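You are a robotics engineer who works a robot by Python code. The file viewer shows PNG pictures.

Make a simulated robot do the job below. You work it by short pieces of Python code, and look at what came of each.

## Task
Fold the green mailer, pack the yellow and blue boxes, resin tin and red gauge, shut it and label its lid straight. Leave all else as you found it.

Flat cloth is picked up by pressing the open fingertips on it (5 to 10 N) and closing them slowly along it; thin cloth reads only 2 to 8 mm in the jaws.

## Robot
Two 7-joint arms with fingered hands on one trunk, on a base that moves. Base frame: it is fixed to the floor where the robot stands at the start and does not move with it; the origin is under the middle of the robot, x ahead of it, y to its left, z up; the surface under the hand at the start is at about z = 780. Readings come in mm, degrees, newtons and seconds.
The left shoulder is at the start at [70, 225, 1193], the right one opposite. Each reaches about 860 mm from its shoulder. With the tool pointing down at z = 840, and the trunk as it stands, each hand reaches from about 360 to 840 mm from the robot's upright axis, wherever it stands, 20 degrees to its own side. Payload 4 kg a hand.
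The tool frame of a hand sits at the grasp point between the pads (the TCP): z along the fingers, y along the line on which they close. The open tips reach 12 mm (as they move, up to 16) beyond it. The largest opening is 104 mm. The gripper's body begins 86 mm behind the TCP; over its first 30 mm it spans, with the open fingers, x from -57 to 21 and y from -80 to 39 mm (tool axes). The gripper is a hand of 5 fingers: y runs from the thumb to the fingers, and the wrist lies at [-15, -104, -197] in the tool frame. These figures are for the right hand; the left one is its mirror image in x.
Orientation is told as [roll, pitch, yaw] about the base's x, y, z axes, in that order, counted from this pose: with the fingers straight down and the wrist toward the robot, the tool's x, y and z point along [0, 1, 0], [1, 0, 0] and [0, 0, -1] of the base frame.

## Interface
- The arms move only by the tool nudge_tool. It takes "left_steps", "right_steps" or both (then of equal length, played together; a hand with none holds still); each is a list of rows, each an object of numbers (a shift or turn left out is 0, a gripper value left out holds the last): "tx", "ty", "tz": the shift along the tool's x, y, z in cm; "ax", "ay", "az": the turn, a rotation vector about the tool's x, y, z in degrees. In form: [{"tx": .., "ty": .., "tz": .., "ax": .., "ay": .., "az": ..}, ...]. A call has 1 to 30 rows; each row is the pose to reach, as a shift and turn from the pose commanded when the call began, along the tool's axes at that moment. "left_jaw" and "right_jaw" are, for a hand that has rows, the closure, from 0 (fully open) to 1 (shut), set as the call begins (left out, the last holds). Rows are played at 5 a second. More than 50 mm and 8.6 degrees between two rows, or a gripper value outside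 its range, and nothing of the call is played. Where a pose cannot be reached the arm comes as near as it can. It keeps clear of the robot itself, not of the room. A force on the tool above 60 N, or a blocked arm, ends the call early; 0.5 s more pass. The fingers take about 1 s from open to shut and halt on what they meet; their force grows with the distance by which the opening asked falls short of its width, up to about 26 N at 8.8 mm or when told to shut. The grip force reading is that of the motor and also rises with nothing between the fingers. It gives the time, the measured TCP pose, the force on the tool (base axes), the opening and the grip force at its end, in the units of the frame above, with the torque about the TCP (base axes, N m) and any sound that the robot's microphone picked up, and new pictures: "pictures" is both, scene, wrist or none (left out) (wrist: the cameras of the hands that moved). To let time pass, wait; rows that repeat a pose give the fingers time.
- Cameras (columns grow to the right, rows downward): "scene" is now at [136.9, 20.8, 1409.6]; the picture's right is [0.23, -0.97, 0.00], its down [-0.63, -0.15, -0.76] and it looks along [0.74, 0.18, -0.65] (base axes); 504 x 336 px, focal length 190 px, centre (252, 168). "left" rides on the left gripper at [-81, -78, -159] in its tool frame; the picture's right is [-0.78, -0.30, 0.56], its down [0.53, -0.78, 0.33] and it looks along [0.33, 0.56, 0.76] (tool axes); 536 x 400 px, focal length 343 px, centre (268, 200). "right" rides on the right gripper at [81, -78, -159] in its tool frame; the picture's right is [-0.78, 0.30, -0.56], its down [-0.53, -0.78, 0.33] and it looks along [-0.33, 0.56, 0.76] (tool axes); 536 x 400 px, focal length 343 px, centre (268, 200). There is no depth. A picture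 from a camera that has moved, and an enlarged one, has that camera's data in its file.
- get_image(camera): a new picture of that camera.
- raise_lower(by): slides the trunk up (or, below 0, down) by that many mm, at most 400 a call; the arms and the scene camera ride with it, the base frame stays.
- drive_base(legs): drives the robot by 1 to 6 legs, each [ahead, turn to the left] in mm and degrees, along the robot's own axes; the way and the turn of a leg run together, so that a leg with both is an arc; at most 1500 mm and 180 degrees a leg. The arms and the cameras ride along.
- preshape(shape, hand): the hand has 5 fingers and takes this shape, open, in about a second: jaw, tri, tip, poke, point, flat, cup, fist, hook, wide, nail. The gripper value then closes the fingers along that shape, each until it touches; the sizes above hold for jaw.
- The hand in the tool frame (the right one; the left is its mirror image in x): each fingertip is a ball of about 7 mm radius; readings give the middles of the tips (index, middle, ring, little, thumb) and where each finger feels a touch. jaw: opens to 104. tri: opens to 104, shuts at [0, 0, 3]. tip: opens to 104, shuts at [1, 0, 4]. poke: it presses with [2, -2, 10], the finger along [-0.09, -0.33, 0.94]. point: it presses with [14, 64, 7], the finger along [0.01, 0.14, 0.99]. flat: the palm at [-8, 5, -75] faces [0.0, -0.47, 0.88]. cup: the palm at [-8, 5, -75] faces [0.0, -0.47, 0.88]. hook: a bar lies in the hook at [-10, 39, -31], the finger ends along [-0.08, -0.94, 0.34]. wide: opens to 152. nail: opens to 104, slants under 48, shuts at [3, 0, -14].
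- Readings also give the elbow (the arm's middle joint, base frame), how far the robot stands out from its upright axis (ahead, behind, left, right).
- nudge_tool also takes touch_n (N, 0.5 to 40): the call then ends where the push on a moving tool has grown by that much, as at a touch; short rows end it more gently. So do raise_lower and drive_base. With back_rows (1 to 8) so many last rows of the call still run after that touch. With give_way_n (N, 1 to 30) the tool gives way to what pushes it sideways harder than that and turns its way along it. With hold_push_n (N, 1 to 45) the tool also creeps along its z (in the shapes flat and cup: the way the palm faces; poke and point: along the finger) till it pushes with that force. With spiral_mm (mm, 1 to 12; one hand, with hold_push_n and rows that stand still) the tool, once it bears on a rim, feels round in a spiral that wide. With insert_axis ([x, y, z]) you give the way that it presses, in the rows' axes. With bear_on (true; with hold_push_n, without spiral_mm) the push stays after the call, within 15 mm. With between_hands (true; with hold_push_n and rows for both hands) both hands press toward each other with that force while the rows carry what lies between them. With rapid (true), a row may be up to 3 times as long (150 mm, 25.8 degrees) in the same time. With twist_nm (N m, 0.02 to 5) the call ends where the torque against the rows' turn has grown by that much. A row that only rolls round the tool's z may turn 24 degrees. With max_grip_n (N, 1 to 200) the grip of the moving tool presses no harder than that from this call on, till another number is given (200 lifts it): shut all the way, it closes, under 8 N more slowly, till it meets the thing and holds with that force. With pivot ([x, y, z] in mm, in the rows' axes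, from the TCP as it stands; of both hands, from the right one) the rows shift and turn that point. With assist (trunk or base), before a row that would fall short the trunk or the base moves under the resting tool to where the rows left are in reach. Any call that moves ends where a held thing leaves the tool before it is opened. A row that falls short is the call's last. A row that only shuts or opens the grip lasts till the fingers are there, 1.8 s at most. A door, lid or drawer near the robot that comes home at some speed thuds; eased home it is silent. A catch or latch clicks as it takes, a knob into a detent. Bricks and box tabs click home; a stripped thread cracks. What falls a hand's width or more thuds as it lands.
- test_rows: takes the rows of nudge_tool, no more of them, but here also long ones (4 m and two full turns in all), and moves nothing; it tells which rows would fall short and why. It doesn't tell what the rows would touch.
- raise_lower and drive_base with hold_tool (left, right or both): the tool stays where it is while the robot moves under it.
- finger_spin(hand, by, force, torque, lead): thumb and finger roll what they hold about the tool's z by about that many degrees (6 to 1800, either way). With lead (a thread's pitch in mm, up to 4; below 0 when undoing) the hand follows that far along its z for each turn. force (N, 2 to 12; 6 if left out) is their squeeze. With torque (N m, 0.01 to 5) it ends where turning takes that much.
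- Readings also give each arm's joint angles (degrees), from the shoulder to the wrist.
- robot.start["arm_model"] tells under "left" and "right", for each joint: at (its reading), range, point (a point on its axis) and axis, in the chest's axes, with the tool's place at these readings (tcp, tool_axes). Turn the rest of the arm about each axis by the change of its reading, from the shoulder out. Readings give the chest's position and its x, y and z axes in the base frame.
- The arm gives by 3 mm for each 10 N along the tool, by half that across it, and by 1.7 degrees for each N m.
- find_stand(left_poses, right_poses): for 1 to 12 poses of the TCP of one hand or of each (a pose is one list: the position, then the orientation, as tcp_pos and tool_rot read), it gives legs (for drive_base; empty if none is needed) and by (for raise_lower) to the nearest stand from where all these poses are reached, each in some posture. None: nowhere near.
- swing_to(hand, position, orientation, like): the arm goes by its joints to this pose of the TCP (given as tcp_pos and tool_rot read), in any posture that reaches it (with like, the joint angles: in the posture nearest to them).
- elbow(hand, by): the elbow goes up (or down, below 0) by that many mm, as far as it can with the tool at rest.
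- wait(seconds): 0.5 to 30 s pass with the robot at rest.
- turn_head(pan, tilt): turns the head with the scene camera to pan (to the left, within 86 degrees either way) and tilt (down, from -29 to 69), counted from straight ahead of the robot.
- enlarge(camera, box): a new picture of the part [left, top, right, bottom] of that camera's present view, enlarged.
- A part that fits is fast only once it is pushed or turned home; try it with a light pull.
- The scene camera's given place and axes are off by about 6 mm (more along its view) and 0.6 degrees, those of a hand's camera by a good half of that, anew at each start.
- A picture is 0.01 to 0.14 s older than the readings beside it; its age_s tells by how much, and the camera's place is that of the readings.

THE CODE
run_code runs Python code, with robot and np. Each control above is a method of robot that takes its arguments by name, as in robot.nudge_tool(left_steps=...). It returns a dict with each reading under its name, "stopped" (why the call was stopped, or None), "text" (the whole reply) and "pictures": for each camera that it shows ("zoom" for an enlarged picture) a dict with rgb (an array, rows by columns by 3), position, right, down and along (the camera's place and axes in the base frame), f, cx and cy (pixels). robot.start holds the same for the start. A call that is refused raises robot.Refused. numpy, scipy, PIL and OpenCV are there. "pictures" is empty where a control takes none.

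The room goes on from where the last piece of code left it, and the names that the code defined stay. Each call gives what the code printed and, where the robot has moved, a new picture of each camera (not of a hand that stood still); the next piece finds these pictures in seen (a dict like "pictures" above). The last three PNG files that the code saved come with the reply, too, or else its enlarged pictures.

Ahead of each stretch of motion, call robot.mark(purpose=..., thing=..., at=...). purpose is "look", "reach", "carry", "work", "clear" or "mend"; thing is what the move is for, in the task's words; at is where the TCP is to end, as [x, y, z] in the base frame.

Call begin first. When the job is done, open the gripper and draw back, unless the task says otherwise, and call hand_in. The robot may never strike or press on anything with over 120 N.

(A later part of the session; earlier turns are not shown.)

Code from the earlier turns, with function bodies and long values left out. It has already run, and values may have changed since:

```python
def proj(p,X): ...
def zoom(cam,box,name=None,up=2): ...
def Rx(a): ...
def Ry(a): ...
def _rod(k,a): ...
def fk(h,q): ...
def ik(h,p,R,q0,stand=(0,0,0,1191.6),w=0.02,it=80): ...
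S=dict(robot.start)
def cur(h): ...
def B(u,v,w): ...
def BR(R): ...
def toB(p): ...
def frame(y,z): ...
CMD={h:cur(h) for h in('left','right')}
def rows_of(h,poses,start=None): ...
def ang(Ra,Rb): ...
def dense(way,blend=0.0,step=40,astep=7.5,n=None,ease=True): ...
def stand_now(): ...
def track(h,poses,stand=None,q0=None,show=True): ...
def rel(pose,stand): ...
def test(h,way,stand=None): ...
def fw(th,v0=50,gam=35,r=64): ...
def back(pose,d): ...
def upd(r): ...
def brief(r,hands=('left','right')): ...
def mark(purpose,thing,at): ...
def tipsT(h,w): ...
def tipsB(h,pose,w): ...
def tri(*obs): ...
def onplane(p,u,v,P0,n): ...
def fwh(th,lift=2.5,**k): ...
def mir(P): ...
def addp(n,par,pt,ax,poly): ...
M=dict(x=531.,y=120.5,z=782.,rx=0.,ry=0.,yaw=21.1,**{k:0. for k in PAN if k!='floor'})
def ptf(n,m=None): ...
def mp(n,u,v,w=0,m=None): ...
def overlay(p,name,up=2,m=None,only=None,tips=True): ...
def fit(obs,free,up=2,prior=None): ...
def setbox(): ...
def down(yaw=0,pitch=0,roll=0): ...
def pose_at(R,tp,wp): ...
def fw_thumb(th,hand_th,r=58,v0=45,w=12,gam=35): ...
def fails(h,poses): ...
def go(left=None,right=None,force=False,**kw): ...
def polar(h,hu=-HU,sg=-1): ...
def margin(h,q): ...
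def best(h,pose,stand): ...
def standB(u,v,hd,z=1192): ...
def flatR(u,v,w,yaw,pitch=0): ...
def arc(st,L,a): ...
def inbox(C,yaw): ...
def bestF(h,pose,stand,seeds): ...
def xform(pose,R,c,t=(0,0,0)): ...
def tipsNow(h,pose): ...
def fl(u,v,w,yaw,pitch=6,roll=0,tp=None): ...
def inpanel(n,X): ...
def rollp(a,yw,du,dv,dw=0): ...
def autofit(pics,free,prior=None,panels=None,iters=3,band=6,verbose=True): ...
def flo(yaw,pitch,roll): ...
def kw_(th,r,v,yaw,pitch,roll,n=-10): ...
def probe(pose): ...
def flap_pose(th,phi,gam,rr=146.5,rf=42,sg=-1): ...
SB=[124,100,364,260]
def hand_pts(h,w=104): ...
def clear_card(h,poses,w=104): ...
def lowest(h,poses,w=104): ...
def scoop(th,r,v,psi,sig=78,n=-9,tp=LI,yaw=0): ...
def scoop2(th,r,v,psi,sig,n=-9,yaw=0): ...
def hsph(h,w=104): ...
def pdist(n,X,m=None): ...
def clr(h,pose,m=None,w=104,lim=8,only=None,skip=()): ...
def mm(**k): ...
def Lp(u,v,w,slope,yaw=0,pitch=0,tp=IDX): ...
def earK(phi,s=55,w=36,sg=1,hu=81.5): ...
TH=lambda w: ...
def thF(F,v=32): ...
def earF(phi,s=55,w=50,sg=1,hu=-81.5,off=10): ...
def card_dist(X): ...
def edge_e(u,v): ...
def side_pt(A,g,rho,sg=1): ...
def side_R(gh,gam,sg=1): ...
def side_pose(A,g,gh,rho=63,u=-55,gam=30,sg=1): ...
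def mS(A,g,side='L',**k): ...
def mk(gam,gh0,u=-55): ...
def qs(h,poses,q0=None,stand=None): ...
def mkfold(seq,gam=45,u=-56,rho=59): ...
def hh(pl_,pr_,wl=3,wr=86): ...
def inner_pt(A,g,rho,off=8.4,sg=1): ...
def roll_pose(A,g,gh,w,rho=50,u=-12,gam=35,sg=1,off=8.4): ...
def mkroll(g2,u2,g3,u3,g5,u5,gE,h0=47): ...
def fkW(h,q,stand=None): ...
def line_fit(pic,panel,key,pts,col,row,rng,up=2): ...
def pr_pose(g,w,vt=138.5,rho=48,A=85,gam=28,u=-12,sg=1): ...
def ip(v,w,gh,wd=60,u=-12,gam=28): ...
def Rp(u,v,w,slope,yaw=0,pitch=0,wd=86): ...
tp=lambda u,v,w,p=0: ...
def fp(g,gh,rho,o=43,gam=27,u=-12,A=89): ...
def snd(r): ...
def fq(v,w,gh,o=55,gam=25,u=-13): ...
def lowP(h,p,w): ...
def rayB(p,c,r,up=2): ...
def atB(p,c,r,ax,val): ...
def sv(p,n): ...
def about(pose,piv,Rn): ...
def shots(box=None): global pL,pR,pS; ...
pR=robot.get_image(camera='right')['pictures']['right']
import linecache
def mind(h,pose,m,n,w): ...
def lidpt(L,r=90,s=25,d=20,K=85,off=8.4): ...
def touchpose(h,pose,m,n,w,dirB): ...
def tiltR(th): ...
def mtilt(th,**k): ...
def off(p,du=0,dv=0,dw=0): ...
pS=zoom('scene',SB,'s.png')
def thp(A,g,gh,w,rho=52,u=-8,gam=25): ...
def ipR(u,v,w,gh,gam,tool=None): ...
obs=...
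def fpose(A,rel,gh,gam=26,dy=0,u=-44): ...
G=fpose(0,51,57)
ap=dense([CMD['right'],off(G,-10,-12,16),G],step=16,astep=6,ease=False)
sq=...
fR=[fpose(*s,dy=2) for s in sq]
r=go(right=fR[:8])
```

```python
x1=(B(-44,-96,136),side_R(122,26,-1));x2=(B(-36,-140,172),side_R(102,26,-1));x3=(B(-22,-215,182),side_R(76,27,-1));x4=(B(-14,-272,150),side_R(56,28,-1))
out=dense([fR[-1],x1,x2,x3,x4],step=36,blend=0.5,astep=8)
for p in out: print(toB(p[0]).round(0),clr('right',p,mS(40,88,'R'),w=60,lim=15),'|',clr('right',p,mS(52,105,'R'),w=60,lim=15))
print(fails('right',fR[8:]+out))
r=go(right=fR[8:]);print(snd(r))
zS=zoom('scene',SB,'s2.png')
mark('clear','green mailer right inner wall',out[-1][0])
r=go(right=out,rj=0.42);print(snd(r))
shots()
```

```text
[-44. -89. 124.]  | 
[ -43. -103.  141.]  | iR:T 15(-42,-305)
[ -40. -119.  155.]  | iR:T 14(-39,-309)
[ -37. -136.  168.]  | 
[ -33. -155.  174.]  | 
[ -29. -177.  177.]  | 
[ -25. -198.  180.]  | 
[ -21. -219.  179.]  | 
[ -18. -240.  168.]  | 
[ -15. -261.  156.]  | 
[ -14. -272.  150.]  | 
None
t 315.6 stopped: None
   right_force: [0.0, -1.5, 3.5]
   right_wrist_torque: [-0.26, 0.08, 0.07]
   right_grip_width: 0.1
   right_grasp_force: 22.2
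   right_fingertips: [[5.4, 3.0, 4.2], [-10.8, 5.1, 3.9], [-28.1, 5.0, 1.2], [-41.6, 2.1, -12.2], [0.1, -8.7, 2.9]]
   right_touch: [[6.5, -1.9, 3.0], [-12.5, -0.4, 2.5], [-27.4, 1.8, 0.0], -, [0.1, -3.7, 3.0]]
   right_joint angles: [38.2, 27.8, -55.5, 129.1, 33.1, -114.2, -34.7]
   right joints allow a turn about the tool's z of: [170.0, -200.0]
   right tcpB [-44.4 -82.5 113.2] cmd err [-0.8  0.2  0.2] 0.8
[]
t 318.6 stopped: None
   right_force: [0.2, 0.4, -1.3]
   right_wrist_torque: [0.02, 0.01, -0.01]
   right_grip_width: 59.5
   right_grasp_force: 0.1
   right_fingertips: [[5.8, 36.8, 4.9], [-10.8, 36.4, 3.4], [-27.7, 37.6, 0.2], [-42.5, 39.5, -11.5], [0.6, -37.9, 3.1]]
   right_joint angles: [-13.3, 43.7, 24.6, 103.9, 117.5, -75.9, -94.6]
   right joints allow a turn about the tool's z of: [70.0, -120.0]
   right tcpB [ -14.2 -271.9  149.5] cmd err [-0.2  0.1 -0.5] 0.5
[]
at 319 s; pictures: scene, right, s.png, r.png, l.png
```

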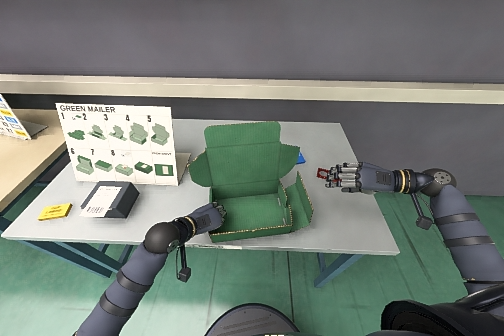

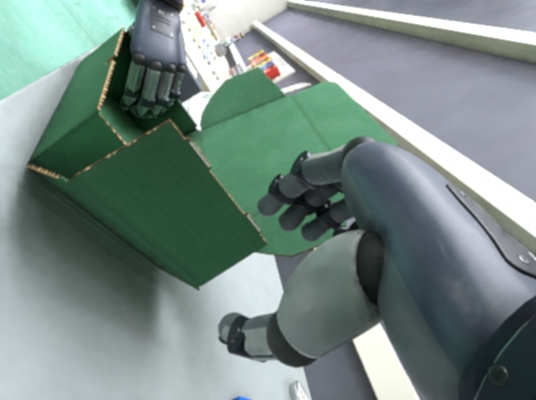

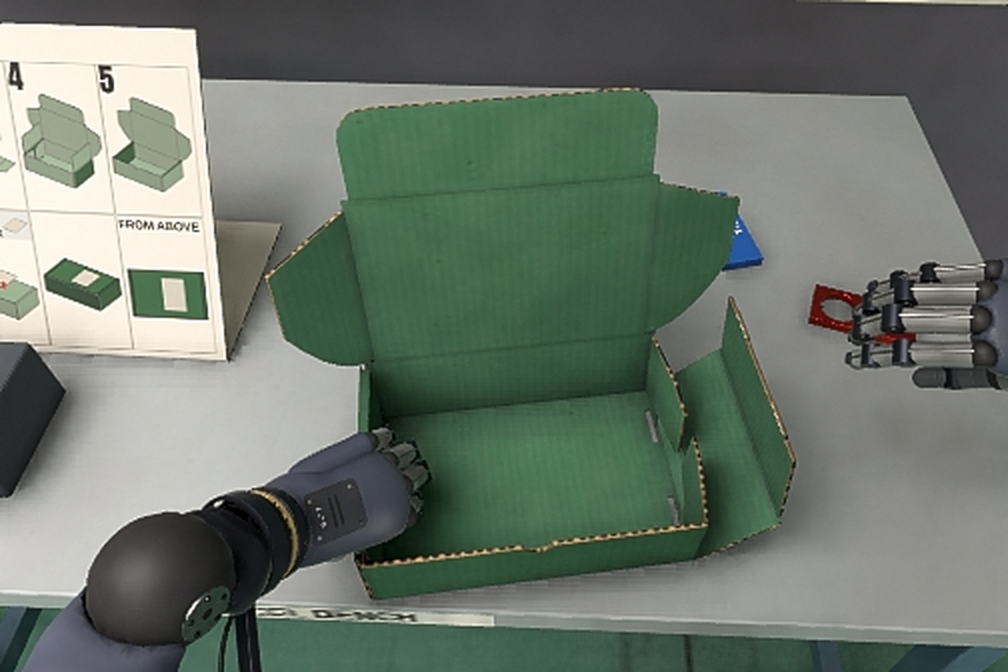

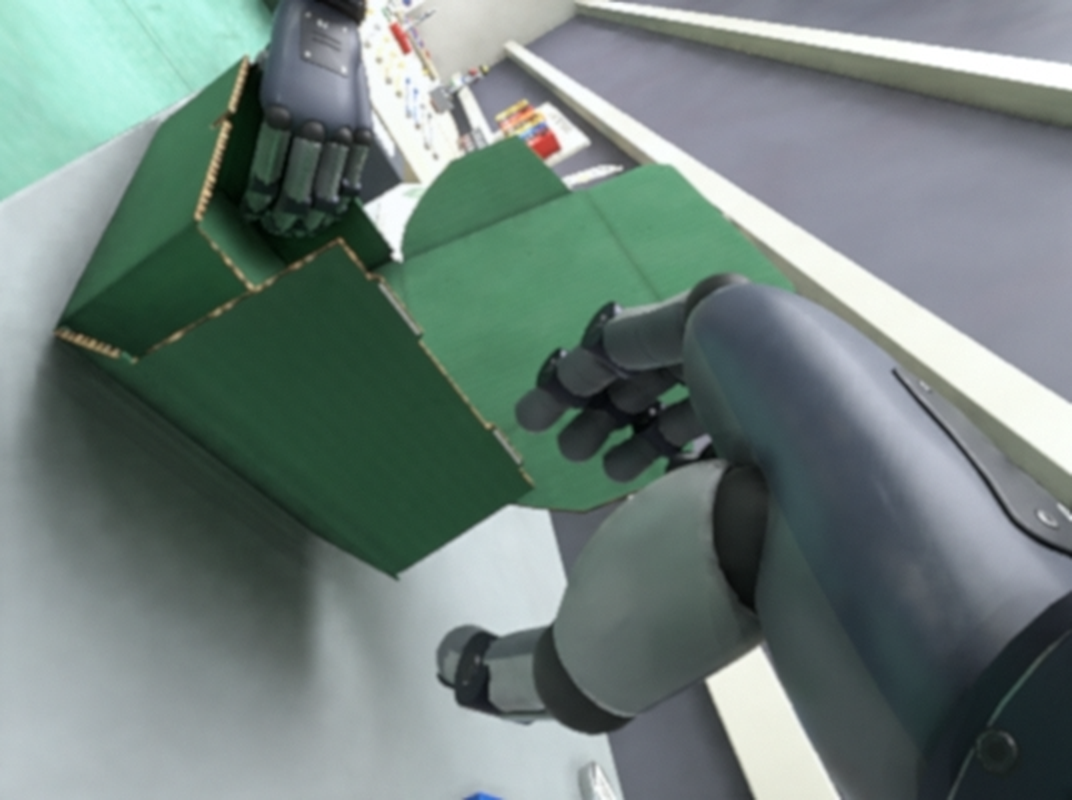

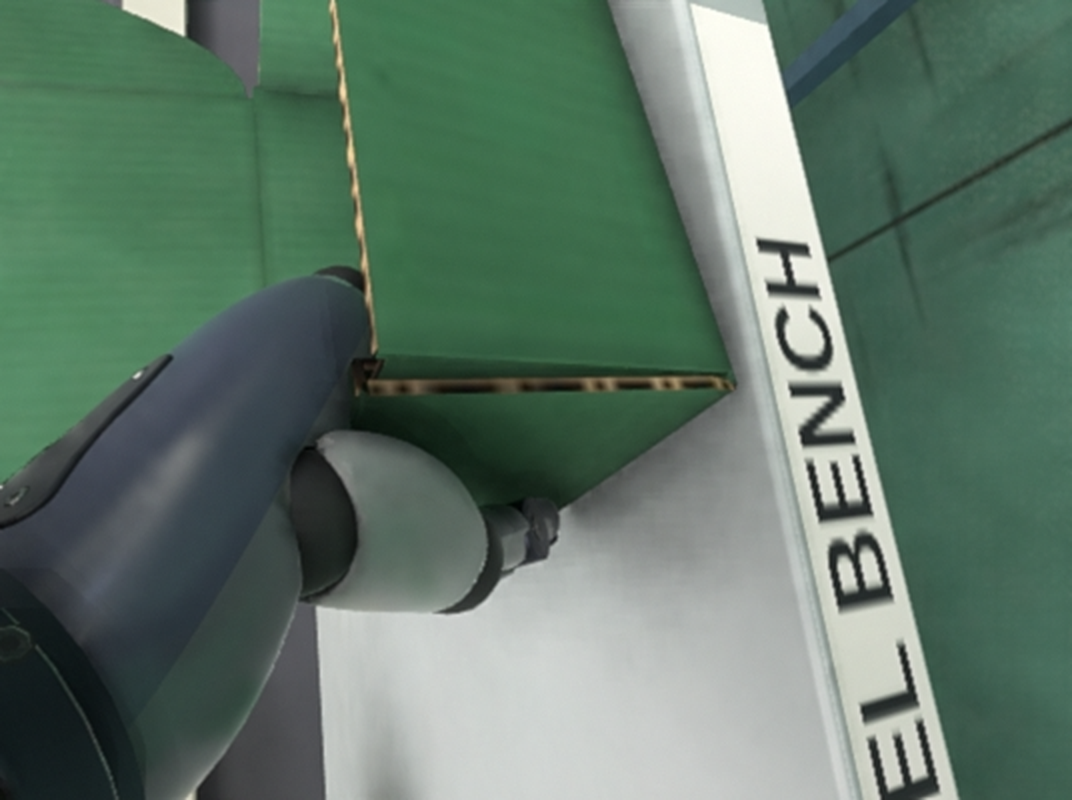

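```python
M.update(oR=38,sR=25,iR=25)
obs=[(pS,'floor',(-82.5,125.5,-1),372,600),(pS,'F',(-158.5,122,0),361,565),(pS,'F',(-158.5,11,0),525,547),(pS,'F',(-158.5,-122,0),706,526),(pS,'oR',(-83,-203.5,0),781,523),(pS,'K',(158.5,-122,0),654,334),(pS,'iR',(76,-285,0),731,297),(pS,'iR',(-76,-285,0),794,464),(pS,'floor',(60,-120,1.4),648,411),(pS,'floor',(27,-120,1.4),655,441),(pS,'floor',(-27,-120,1.4),670,497),(pS,'eFR',(-140,-200,0),694,439),(pS,'eKR',(140,-200,0),685,416),
(pR,'F',(-158.5,122,0),246,60),(pR,'F',(-158.5,-122,0),199,219),(pR,'oR',(-83,-127,0),57,333),(pR,'oR',(-83,-203.5,0),119,353),(pR,'iR',(-76,-285,0),340,241),(pR,'iR',(76,-285,0),533,486),(pR,'oR',(83,-203.5,0),397,578)]
fit(obs,['x','y','yaw','eKR','eFR','iR','oR','F']);M['sR']=M['iR']=(M['sR']+M['iR'])/2;setbox()
A0,g0=M['oR'],M['oR']+2*M['iR'];print(A0,g0)
rp=lambda A,g,gh,off=8.4,rho=47:roll_pose(A,g,gh,60,rho=rho,u=-14,gam=28,sg=-1,off=off)
x5=rp(A0,g0,44,off=20)
rol=[rp(A0,g0,42)]+[rp(*s) for s in[(46,99,38),(55,112,34),(64,126,31),(73,140,30),(80,152,33)]]
for g in(162,171,180):
    p,gh=pr_pose(g,60,vt=138,A=85,rho=47,u=-14,sg=-1);rol.append(p);print(g,round(gh))
dn=dense([CMD['right'],x5],step=26,astep=6)
AG=[(A0,g0)]*(len(dn)+1)+[(46,99),(55,112),(64,126),(73,140),(80,152),(85,162),(85,171),(85,180)]
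for p,a in zip(dn+rol,AG): print(np.round(a),tipsB('right',p,60)[[0,4]].round(0).tolist(),clr('right',p,mS(*a,'R',eFR=88,eKR=88),w=60,lim=12))
print(fails('right',dn+rol))
```

```text
{'x': 508.2, 'y': 135.0, 'yaw': 21.6, 'eKR': 82.8, 'eFR': 81.5, 'iR': 32.9, 'oR': 39.9, 'F': 85.0} res mm [1.5 0.6 2.8 0.8 1.5 1.1 0.9 0.6 0.9 1.3 0.4 0.  0.2 3.4 0.8 2.2 1.  0.6 2.  3.1]
39.940476053630526 97.80628748357347
162 41
171 44
180 47
[40. 98.] [[-19.0, -234.0, 159.0], [-14.0, -296.0, 119.0]] 
[40. 98.] [[-17.0, -224.0, 144.0], [-13.0, -284.0, 101.0]] 
[40. 98.] [[-16.0, -215.0, 129.0], [-11.0, -273.0, 83.0]] 
[40. 98.] [[-15.0, -206.0, 114.0], [-10.0, -261.0, 65.0]] 
[40. 98.] [[-14.0, -201.0, 106.0], [-9.0, -255.0, 56.0]] iR:I 12(-14,-256)
[40. 98.] [[-14.0, -190.0, 105.0], [-9.0, -242.0, 52.0]] iR:I -0(-14,-256)
[46 99] [[-14.0, -183.0, 111.0], [-9.0, -231.0, 55.0]] iR:I -0(-14,-256)
[ 55 112] [[-14.0, -161.0, 118.0], [-9.0, -206.0, 59.0]] iR:I -0(-14,-256)
[ 64 126] [[-14.0, -139.0, 120.0], [-9.0, -180.0, 59.0]] iR:I -0(-14,-256)
[ 73 140] [[-14.0, -116.0, 118.0], [-9.0, -156.0, 56.0]] oR:T 5(-9,-187) iR:I -0(-14,-256)
[ 80 152] [[-14.0, -99.0, 113.0], [-9.0, -142.0, 53.0]] eFR:T 8(-126,-200) oR:T -1(-9,-179) iR:I -0(-14,-256)
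[ 85 162] [[-14.0, -87.0, 107.0], [-9.0, -138.0, 53.0]] eFR:T 3(-126,-200) oR:T -1(-9,-178) iR:I -0(-14,-256)
[ 85 171] [[-14.0, -84.0, 99.0], [-9.0, -138.0, 49.0]] eFR:T 3(-122,-199) oR:T -1(-9,-174) iR:I -0(-14,-256)
[ 85 180] [[-14.0, -81.0, 92.0], [-9.0, -138.0, 44.0]] eFR:T 3(-117,-199) oR:T -0(-9,-169) iR:I -0(-14,-256)
None
at 319 s; pictures: scene
```

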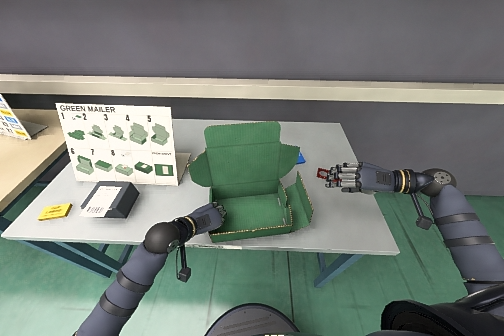

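```python
rol[1]=rp(47,106,38);rol[2]=rp(56,117,34);rol[3]=rp(65,129,31);rol[4]=rp(73,141,30)
mark('work','green mailer right inner wall',rol[-1][0])
r=go(right=dn[:-1]+[x5]+rol);print(snd(r))
shots()
```

```text
t 321.8 stopped: None
   right_force: [0.4, -0.3, 2.5]
   right_wrist_torque: [0.0, 0.01, -0.04]
   right_grip_width: 62.9
   right_grasp_force: 2.4
   right_fingertips: [[5.9, 38.1, 4.1], [-10.8, 36.4, 3.4], [-27.7, 37.6, 0.2], [-42.5, 39.5, -11.5], [0.2, -37.9, 3.5]]
   right_touch: [[8.4, 33.9, 7.7], -, -, -, [3.1, -32.8, 8.8]]
   right_joint angles: [-10.0, 26.1, 4.8, 105.5, 106.2, -63.1, -99.2]
   right joints allow a turn about the tool's z of: [90.0, -240.0]
   right tcpB [  -9.8 -113.    70.6] cmd err [ 0.4 -0.9  0. ] 0.9
[]
at 322 s; pictures: scene, right, s.png, r.png, l.png
```

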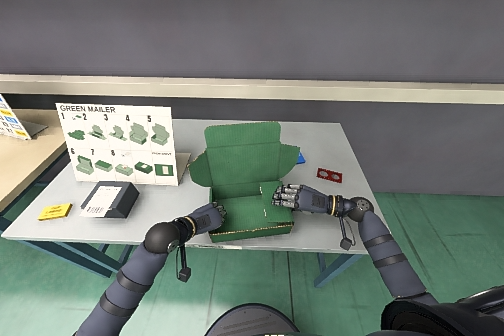

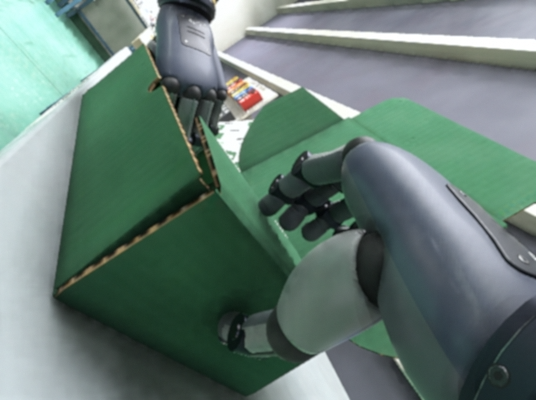

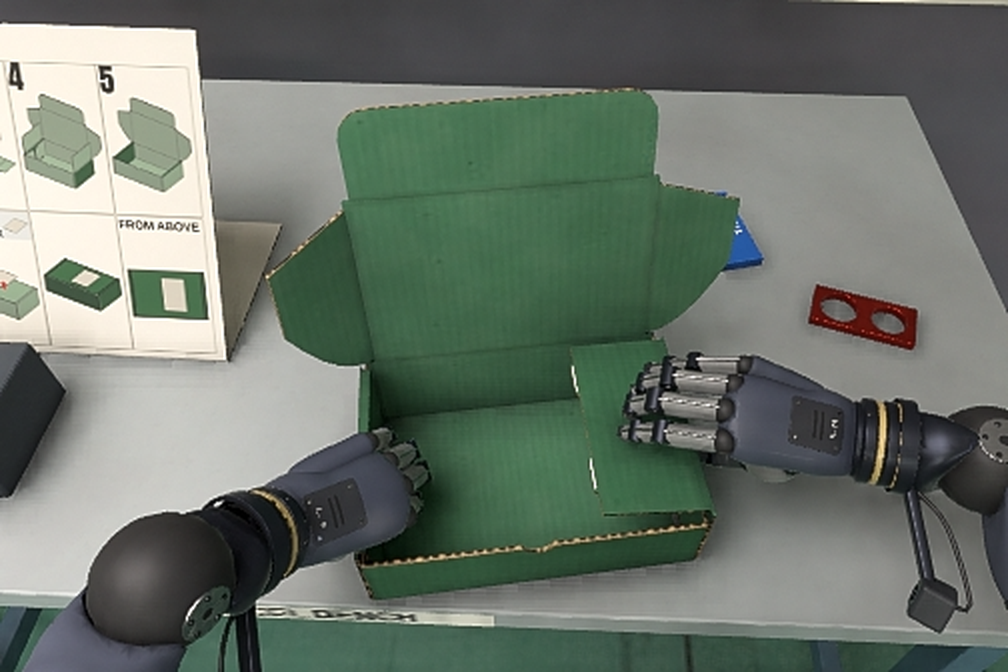

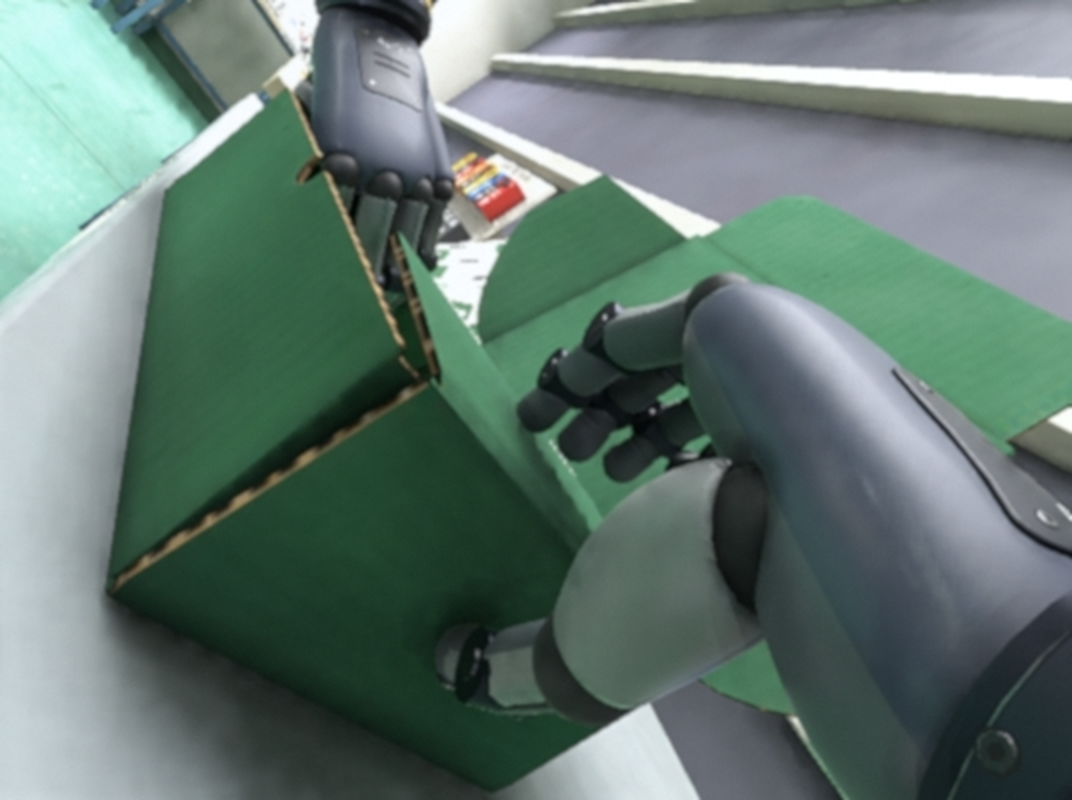

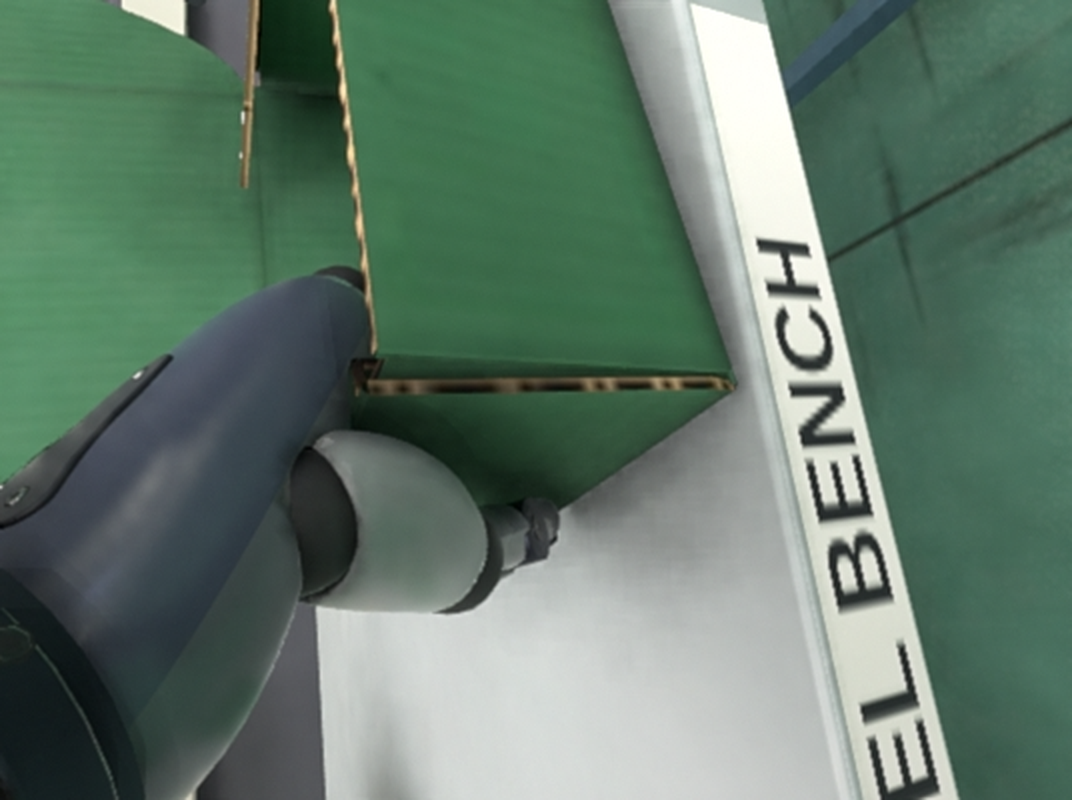

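```python
def span(g,A=88,rho=48,thw=38,u=-14,gam=27):
    v,wz=inner_pt(A,g,rho,8.4,-1);vt=-(126+thw/np.tan(np.radians(A))+8.6)
    gh=np.degrees(np.arctan2(v-vt,wz-thw));D=np.hypot(v-vt,wz-thw);R=side_R(gh,gam,-1)
    return pose_at(R,[3,0,3],B(u,(v+vt)/2,(wz+thw)/2)),D-14,gh
r1=[span(g,A=a,thw=t) for g,a,t in((188,86,42),(196,87,40),(204,88,38),(211,88,38))]
r2=[span(g,thw=t) for g,t in((219,37),(227,36),(234,35),(240,34))]
print([(round(a[1]),round(a[2])) for a in r1+r2])
mark('work','green mailer right inner wall',r2[-1][0][0])
r=go(right=[a[0] for a in r1],rj=1-r1[-1][1]/104,max_grip_n=10);print(snd(r))
if np.linalg.norm(S['right_force'])<9:
    r=go(right=[a[0] for a in r2],rj=1-r2[-1][1]/104);print(snd(r))
print(tipsNow('right',cur('right')).round(0))
shots()
```

```text
[(59, 54), (57, 58), (54, 61), (50, 65), (45, 69), (40, 73), (36, 76), (32, 78)]
t 323.1 stopped: None
   right_force: [3.2, 1.3, 3.9]
   right_wrist_torque: [0.02, -0.01, -0.04]
   right_grip_width: 45.0
   right_grasp_force: 1.3
   right_fingertips: [[5.8, 31.1, 3.6], [-11.1, 28.6, 2.9], [-28.1, 25.1, 0.2], [-41.9, 27.4, -11.7], [-0.8, -30.9, 3.6]]
   right_touch: [[7.0, 26.9, 6.3], -, -, -, [-0.7, -23.7, 4.2]]
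   right_joint angles: [-7.8, 33.3, -2.6, 114.3, 86.0, -58.6, -85.0]
   right joints allow a turn about the tool's z of: [70.0, -230.0]
   right tcpB [ -12.  -110.4   55.5] cmd err [ 0.7 -2.   0.5] 0.6
[]
t 324.4 stopped: None
   right_force: [2.1, -2.1, 4.1]
   right_wrist_torque: [-0.01, 0.02, 0.0]
   right_grip_width: 30.7
   right_grasp_force: 7.1
   right_fingertips: [[6.3, 20.8, 4.1], [-11.7, 21.2, 3.2], [-27.7, 18.4, 0.0], [-41.8, 21.5, -12.0], [-1.2, -21.1, 1.7]]
   right_touch: [[6.4, 15.9, 5.3], -, -, -, [0.5, -16.1, 3.5]]
   right_joint angles: [-4.6, 36.3, -8.3, 118.4, 70.7, -60.4, -74.9]
   right joints allow a turn about the tool's z of: [70.0, -230.0]
   right tcpB [ -13.5 -114.6   43.4] cmd err [-0.8 -0.3  0.8] 0.7
[]
[[ -17.  -93.   41.]
 [  -1.  -94.   50.]
 [  11.  -99.   59.]
 [  19. -100.   76.]
 [ -12. -135.   38.]]
at 325 s; pictures: scene, right, s.png, r.png, l.png
```

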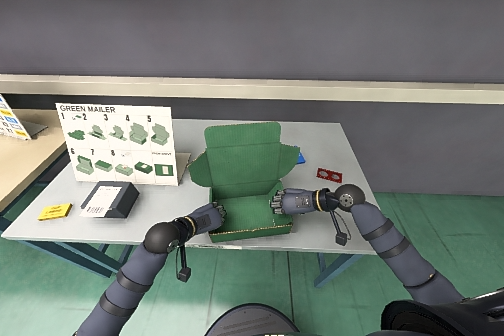

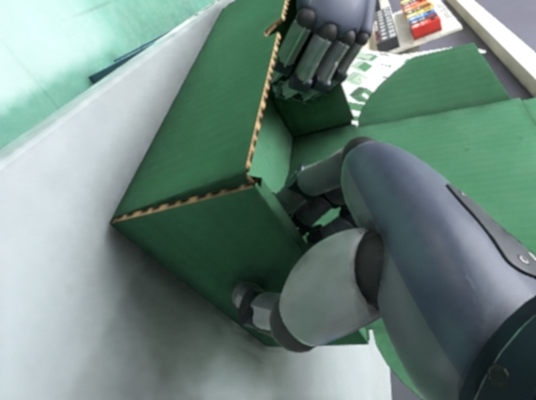

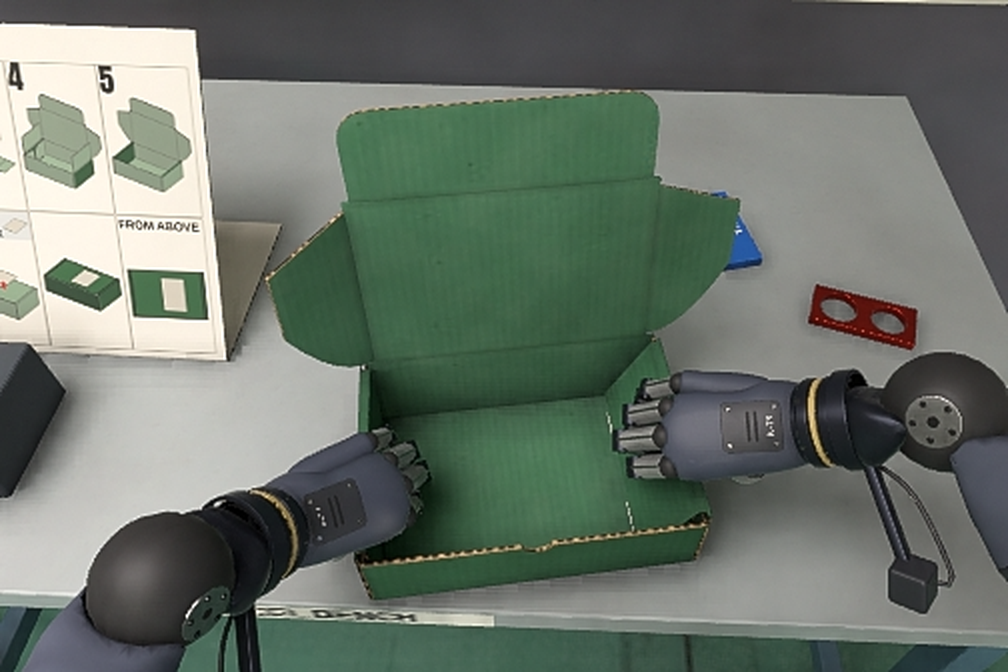

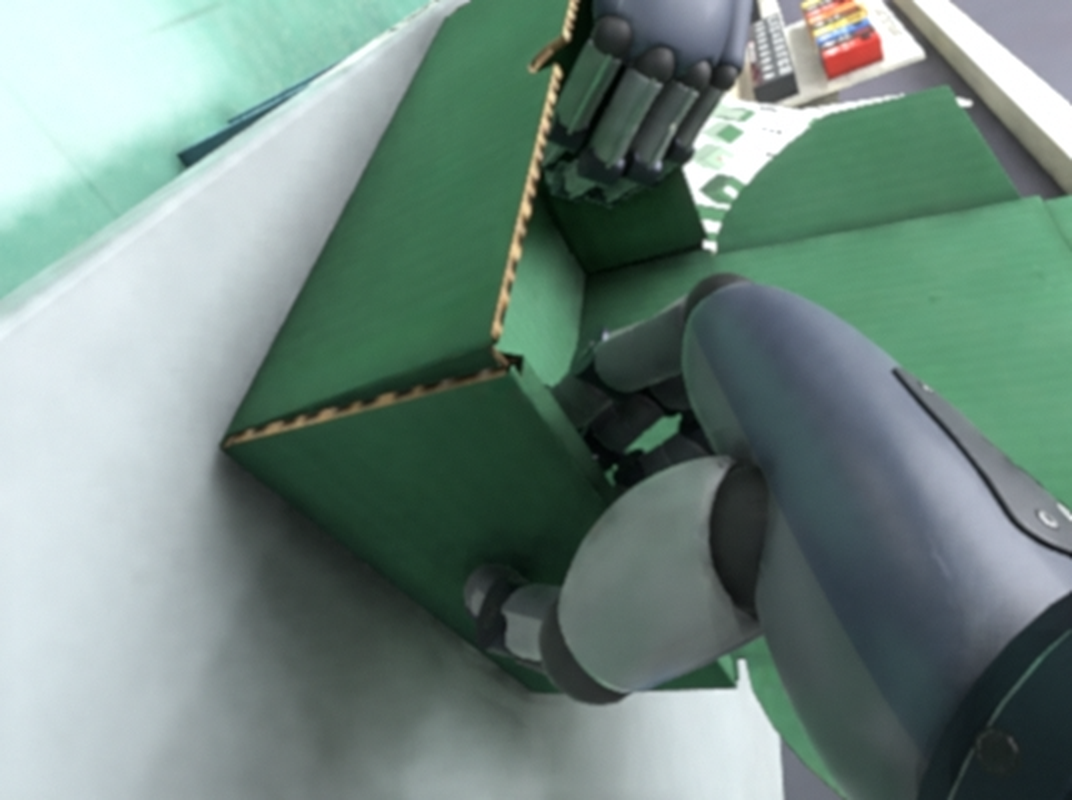

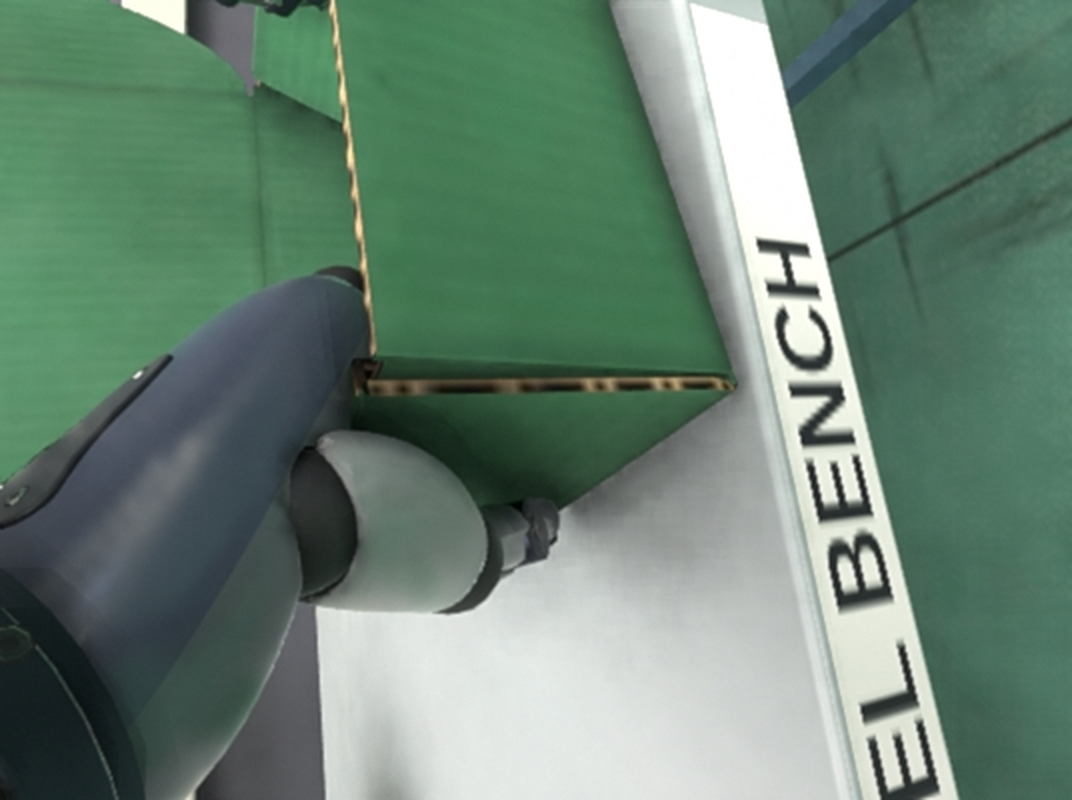

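```python
r3=[span(g,A=89,thw=t,rho=rh) for g,t,rh in((246,33,49),(252,31,50),(258,30,51),(263,29,52),(267,28,53),(269,28,53))]
print([(round(a[1]),round(a[2]),toB(a[0][0]).round().tolist()) for a in r3])
mark('work','green mailer right inner wall',r3[-1][0][0])
r=go(right=[a[0] for a in r3]+[r3[-1][0]]*2,rj=1,max_grip_n=14);print(snd(r))
print(tipsNow('right',cur('right')).round(0))
pS=zoom('scene',[250,170,310,240],'s.png');zR=zoom('right',[180,120,340,260],'r.png')
```

```text
[(28, 82, [-13.0, -115.0, 40.0]), (24, 84, [-13.0, -117.0, 37.0]), (19, 87, [-13.0, -119.0, 35.0]), (15, 90, [-13.0, -121.0, 33.0]), (11, 93, [-13.0, -122.0, 31.0]), (10, 94, [-13.0, -123.0, 31.0])]
t 326.4 stopped: None
   right_force: [-1.0, 5.4, 16.4]
   right_mean force: [-1.19, 5.96, 15.5]
   right_wrist_torque: [0.25, 0.08, 0.0]
   right_grip_width: 21.6
   right_grasp_force: 14.1
   right_fingertips: [[5.1, 17.6, 3.4], [-12.5, 15.9, 2.0], [-27.3, 13.3, 1.3], [-42.5, 15.0, -12.4], [-0.2, -16.3, 1.7]]
   right_touch: [[5.4, 13.3, 4.7], [-9.7, 11.2, 5.8], -, -, [-0.5, -11.0, 2.1]]
   right_joint angles: [1.6, 37.1, -16.5, 122.6, 52.8, -69.0, -64.3]
   right joints allow a turn about the tool's z of: [70.0, -220.0]
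   right tcpB [ -13.1 -119.3   38.9] cmd err [-0.4  3.7  7.8] 0.8
[]
[[ -16. -102.   32.]
 [  -1. -103.   42.]
 [  12. -105.   49.]
 [  19. -102.   68.]
 [ -12. -136.   39.]]
at 326 s; pictures: scene, right, s.png, r.png
```

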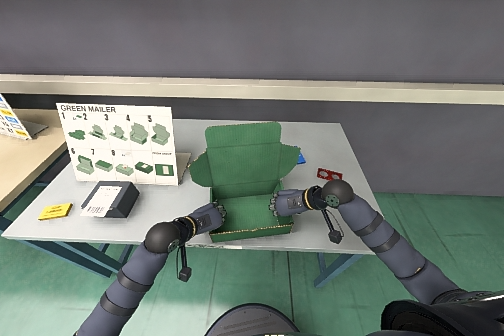

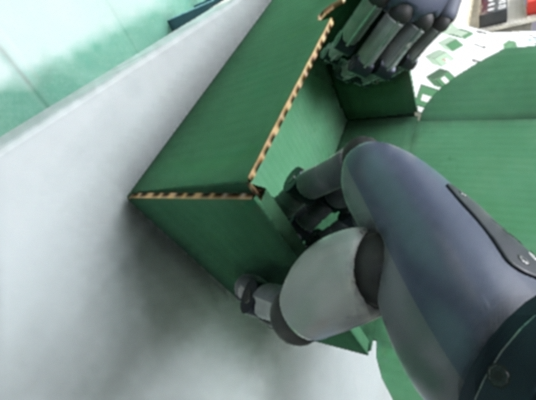

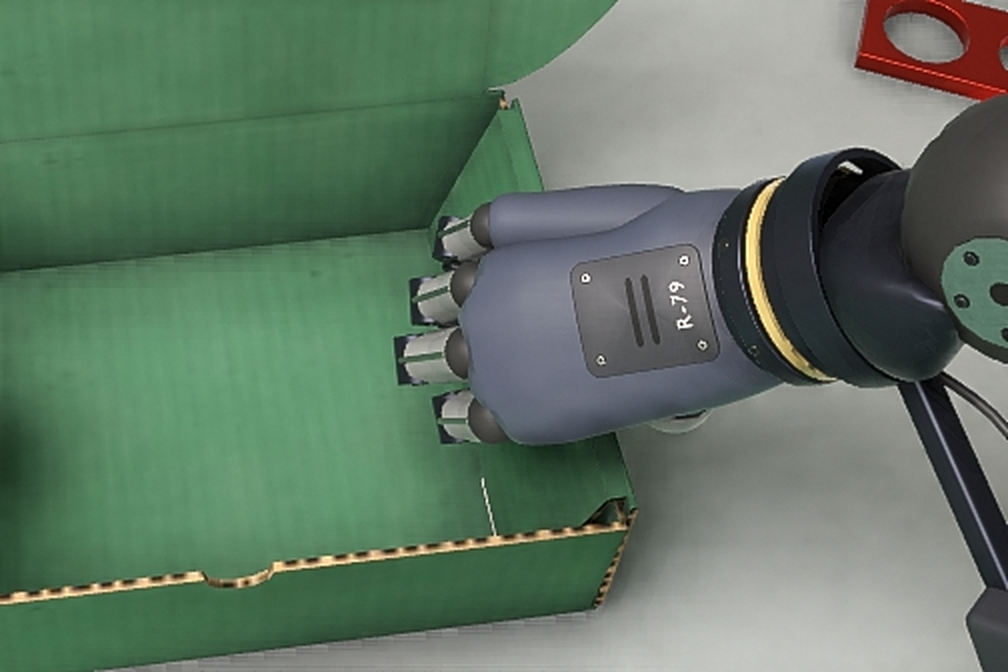

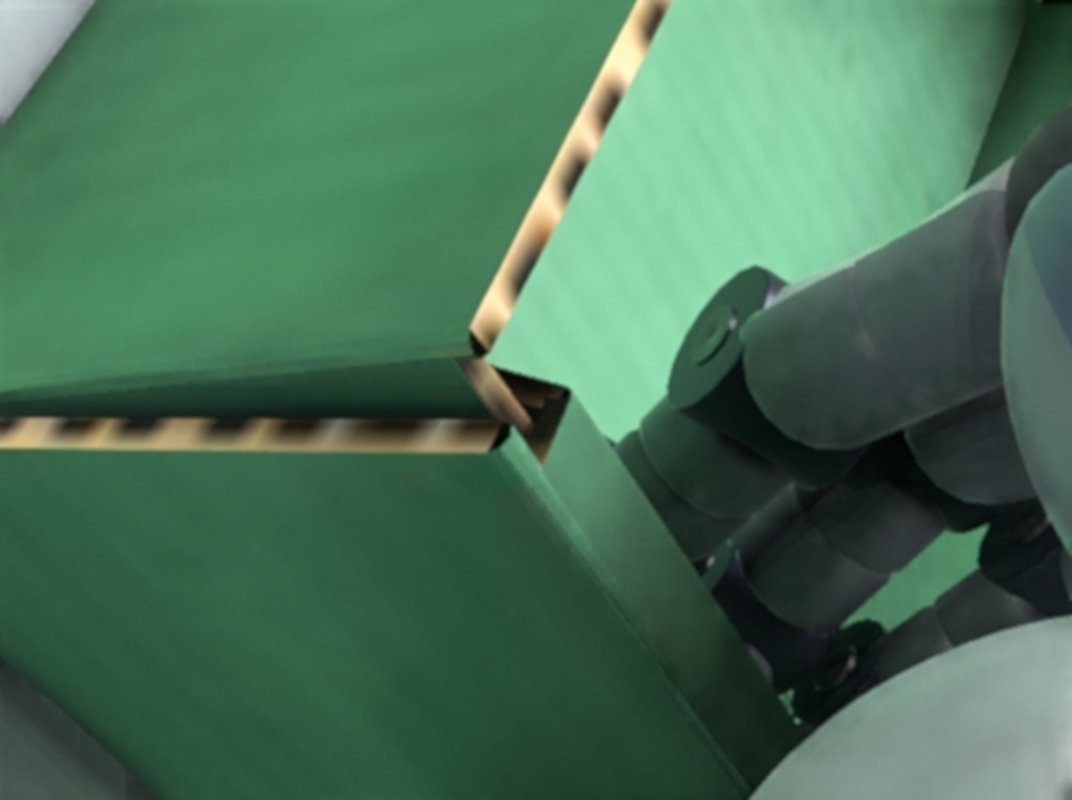

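```python
print('bead',atB(pS,483,478,2,4),atB(pS,495,535,2,4),atB(pS,483,478,2,8))
T=(B(-13,-122,39),side_R(89,27,-1))
r=go(right=dense([CMD['right'],T],n=2)+[T]*5,max_grip_n=22);print(snd(r))
print(tipsNow('right',cur('right')).round(0))
pS=zoom('scene',[250,170,310,240],'s.png');zR=zoom('right',[180,120,340,260],'r.png')
```

```text
bead [-30.4 -97.7   4. ] [-52.5 -97.3   4. ] [-32.4 -96.9   8. ]
t 327.9 stopped: None
   right_force: [0.2, 3.8, 3.5]
   right_mean force: [0.72, 3.34, 2.75]
   right_wrist_torque: [0.03, 0.06, 0.06]
   right_grip_width: 19.3
   right_grasp_force: 21.9
   right_fingertips: [[6.4, 15.2, 3.6], [-10.7, 15.1, 2.5], [-26.6, 12.9, -0.3], [-42.5, 15.0, -12.4], [0.3, -14.0, 2.0]]
   right_touch: [[7.7, 11.4, 4.4], [-11.4, 10.3, 3.6], [-27.0, 8.4, 0.5], -, [-1.2, -8.3, 1.4]]
   right_joint angles: [-0.4, 37.8, -13.7, 121.4, 58.7, -65.9, -66.9]
   right joints allow a turn about the tool's z of: [70.0, -220.0]
   right tcpB [ -13.4 -120.    39.9] cmd err [-0.4  2.   0.9] 0.6
[]
[[ -17. -105.   34.]
 [  -3. -105.   43.]
 [  10. -107.   52.]
 [  19. -106.   70.]
 [ -13. -134.   38.]]
at 328 s; pictures: scene, right, s.png, r.png
```

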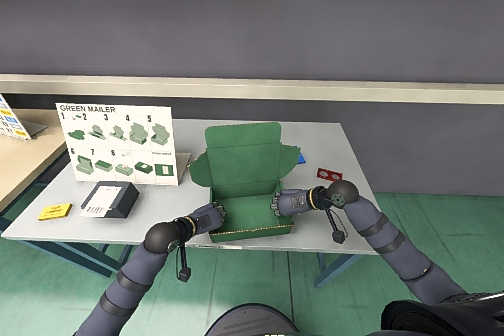

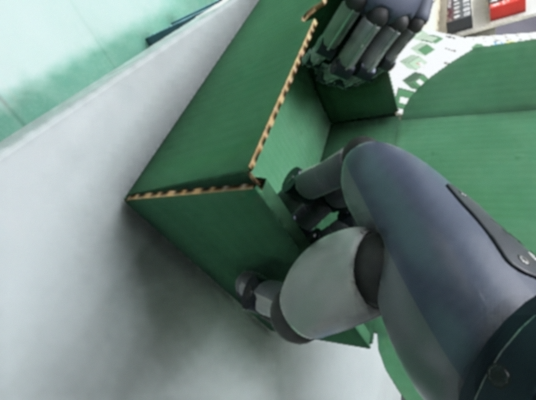

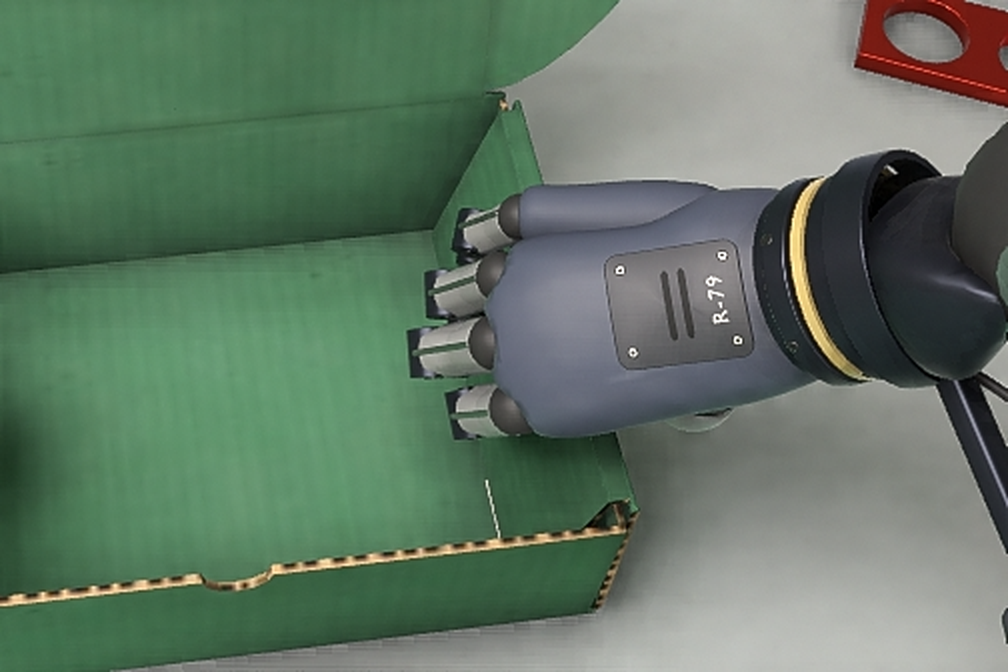

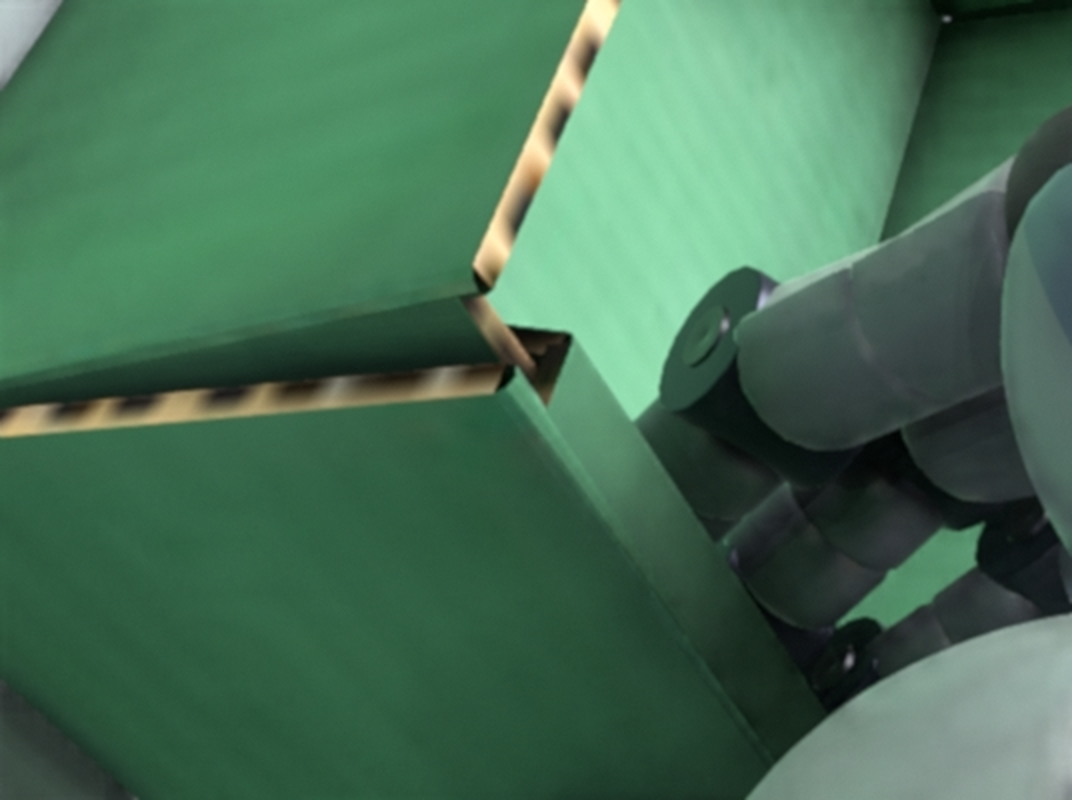

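```python
pR=robot.get_image(camera='right')['pictures']['right'];pS0=zoom('scene',SB,'s0.png')
M.update(oR=90,sR=50,iR=114,eFR=92,eKR=92)
obs=[(zR,'F',(-158.5,-122.5,0),482,281),(zR,'oR',(-83,-203.5,0),507,378),(zR,'sR',(-78.5,-210,0),566,340),(pR,'oR',(-83,-126.5,-0.5),252,399),(pR,'oR',(83,-203.5,0),738,690),
(pS,'oR',(-83,-126.5,-0.5),596,610),(pS,'F',(-158.5,-122.5,0),625,529),(pS,'oR',(-83,-203.5,0),636,514),(pS,'sR',(-78.5,-210,0),621,501),(pS,'oR',(83,-203.5,0),519,101),(pS,'K',(158.5,-122.5,0),503,94),(pS,'iR',(-30,-287,-2),487,480),(pS,'iR',(76,-285,0),433,229),(pS,'F',(-158.5,-11,0),273,571),(pS,'F',(-158.5,11,0),200,579)]
fit(obs,['x','y','yaw','F','K','oR','sR','iR']);print('g',M['oR']+M['sR']+M['iR'],'tab',toB(mp('iR',-40,-288)).round(1))
for e in(86,90,94,98,102):
    m=mm(eFR=e);a=proj(zR,mp('eFR',-156.5,-125,m=m))*2;b=proj(zR,mp('eFR',-155.5,-137,m=m))*2;print(e,a.round(),((b-a)/abs((b-a)[0])*65).round())
overlay(zR,'r.png');overlay(pS,'s.png');zK=zoom('scene',[278,175,293,187],'k.png')
```

```text
{'x': 506.6, 'y': 133.7, 'yaw': 21.9, 'F': 85.5, 'K': 85.0, 'oR': 88.4, 'sR': 97.6, 'iR': 67.2} res mm [3.2 2.6 2.4 0.3 5.3 2.  0.4 1.3 1.7 0.6 0.6 0.7 2.6 0.4 1. ]
g 253.2786705123708 tab [ -41.4 -100.     3.6]
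86 [514. 302.] [ 65. 106.]
90 [515. 300.] [65. 94.]
94 [515. 299.] [65. 83.]
98 [516. 298.] [65. 73.]
102 [516. 296.] [65. 64.]
at 328 s; pictures: r.png, s.png, k.png
```

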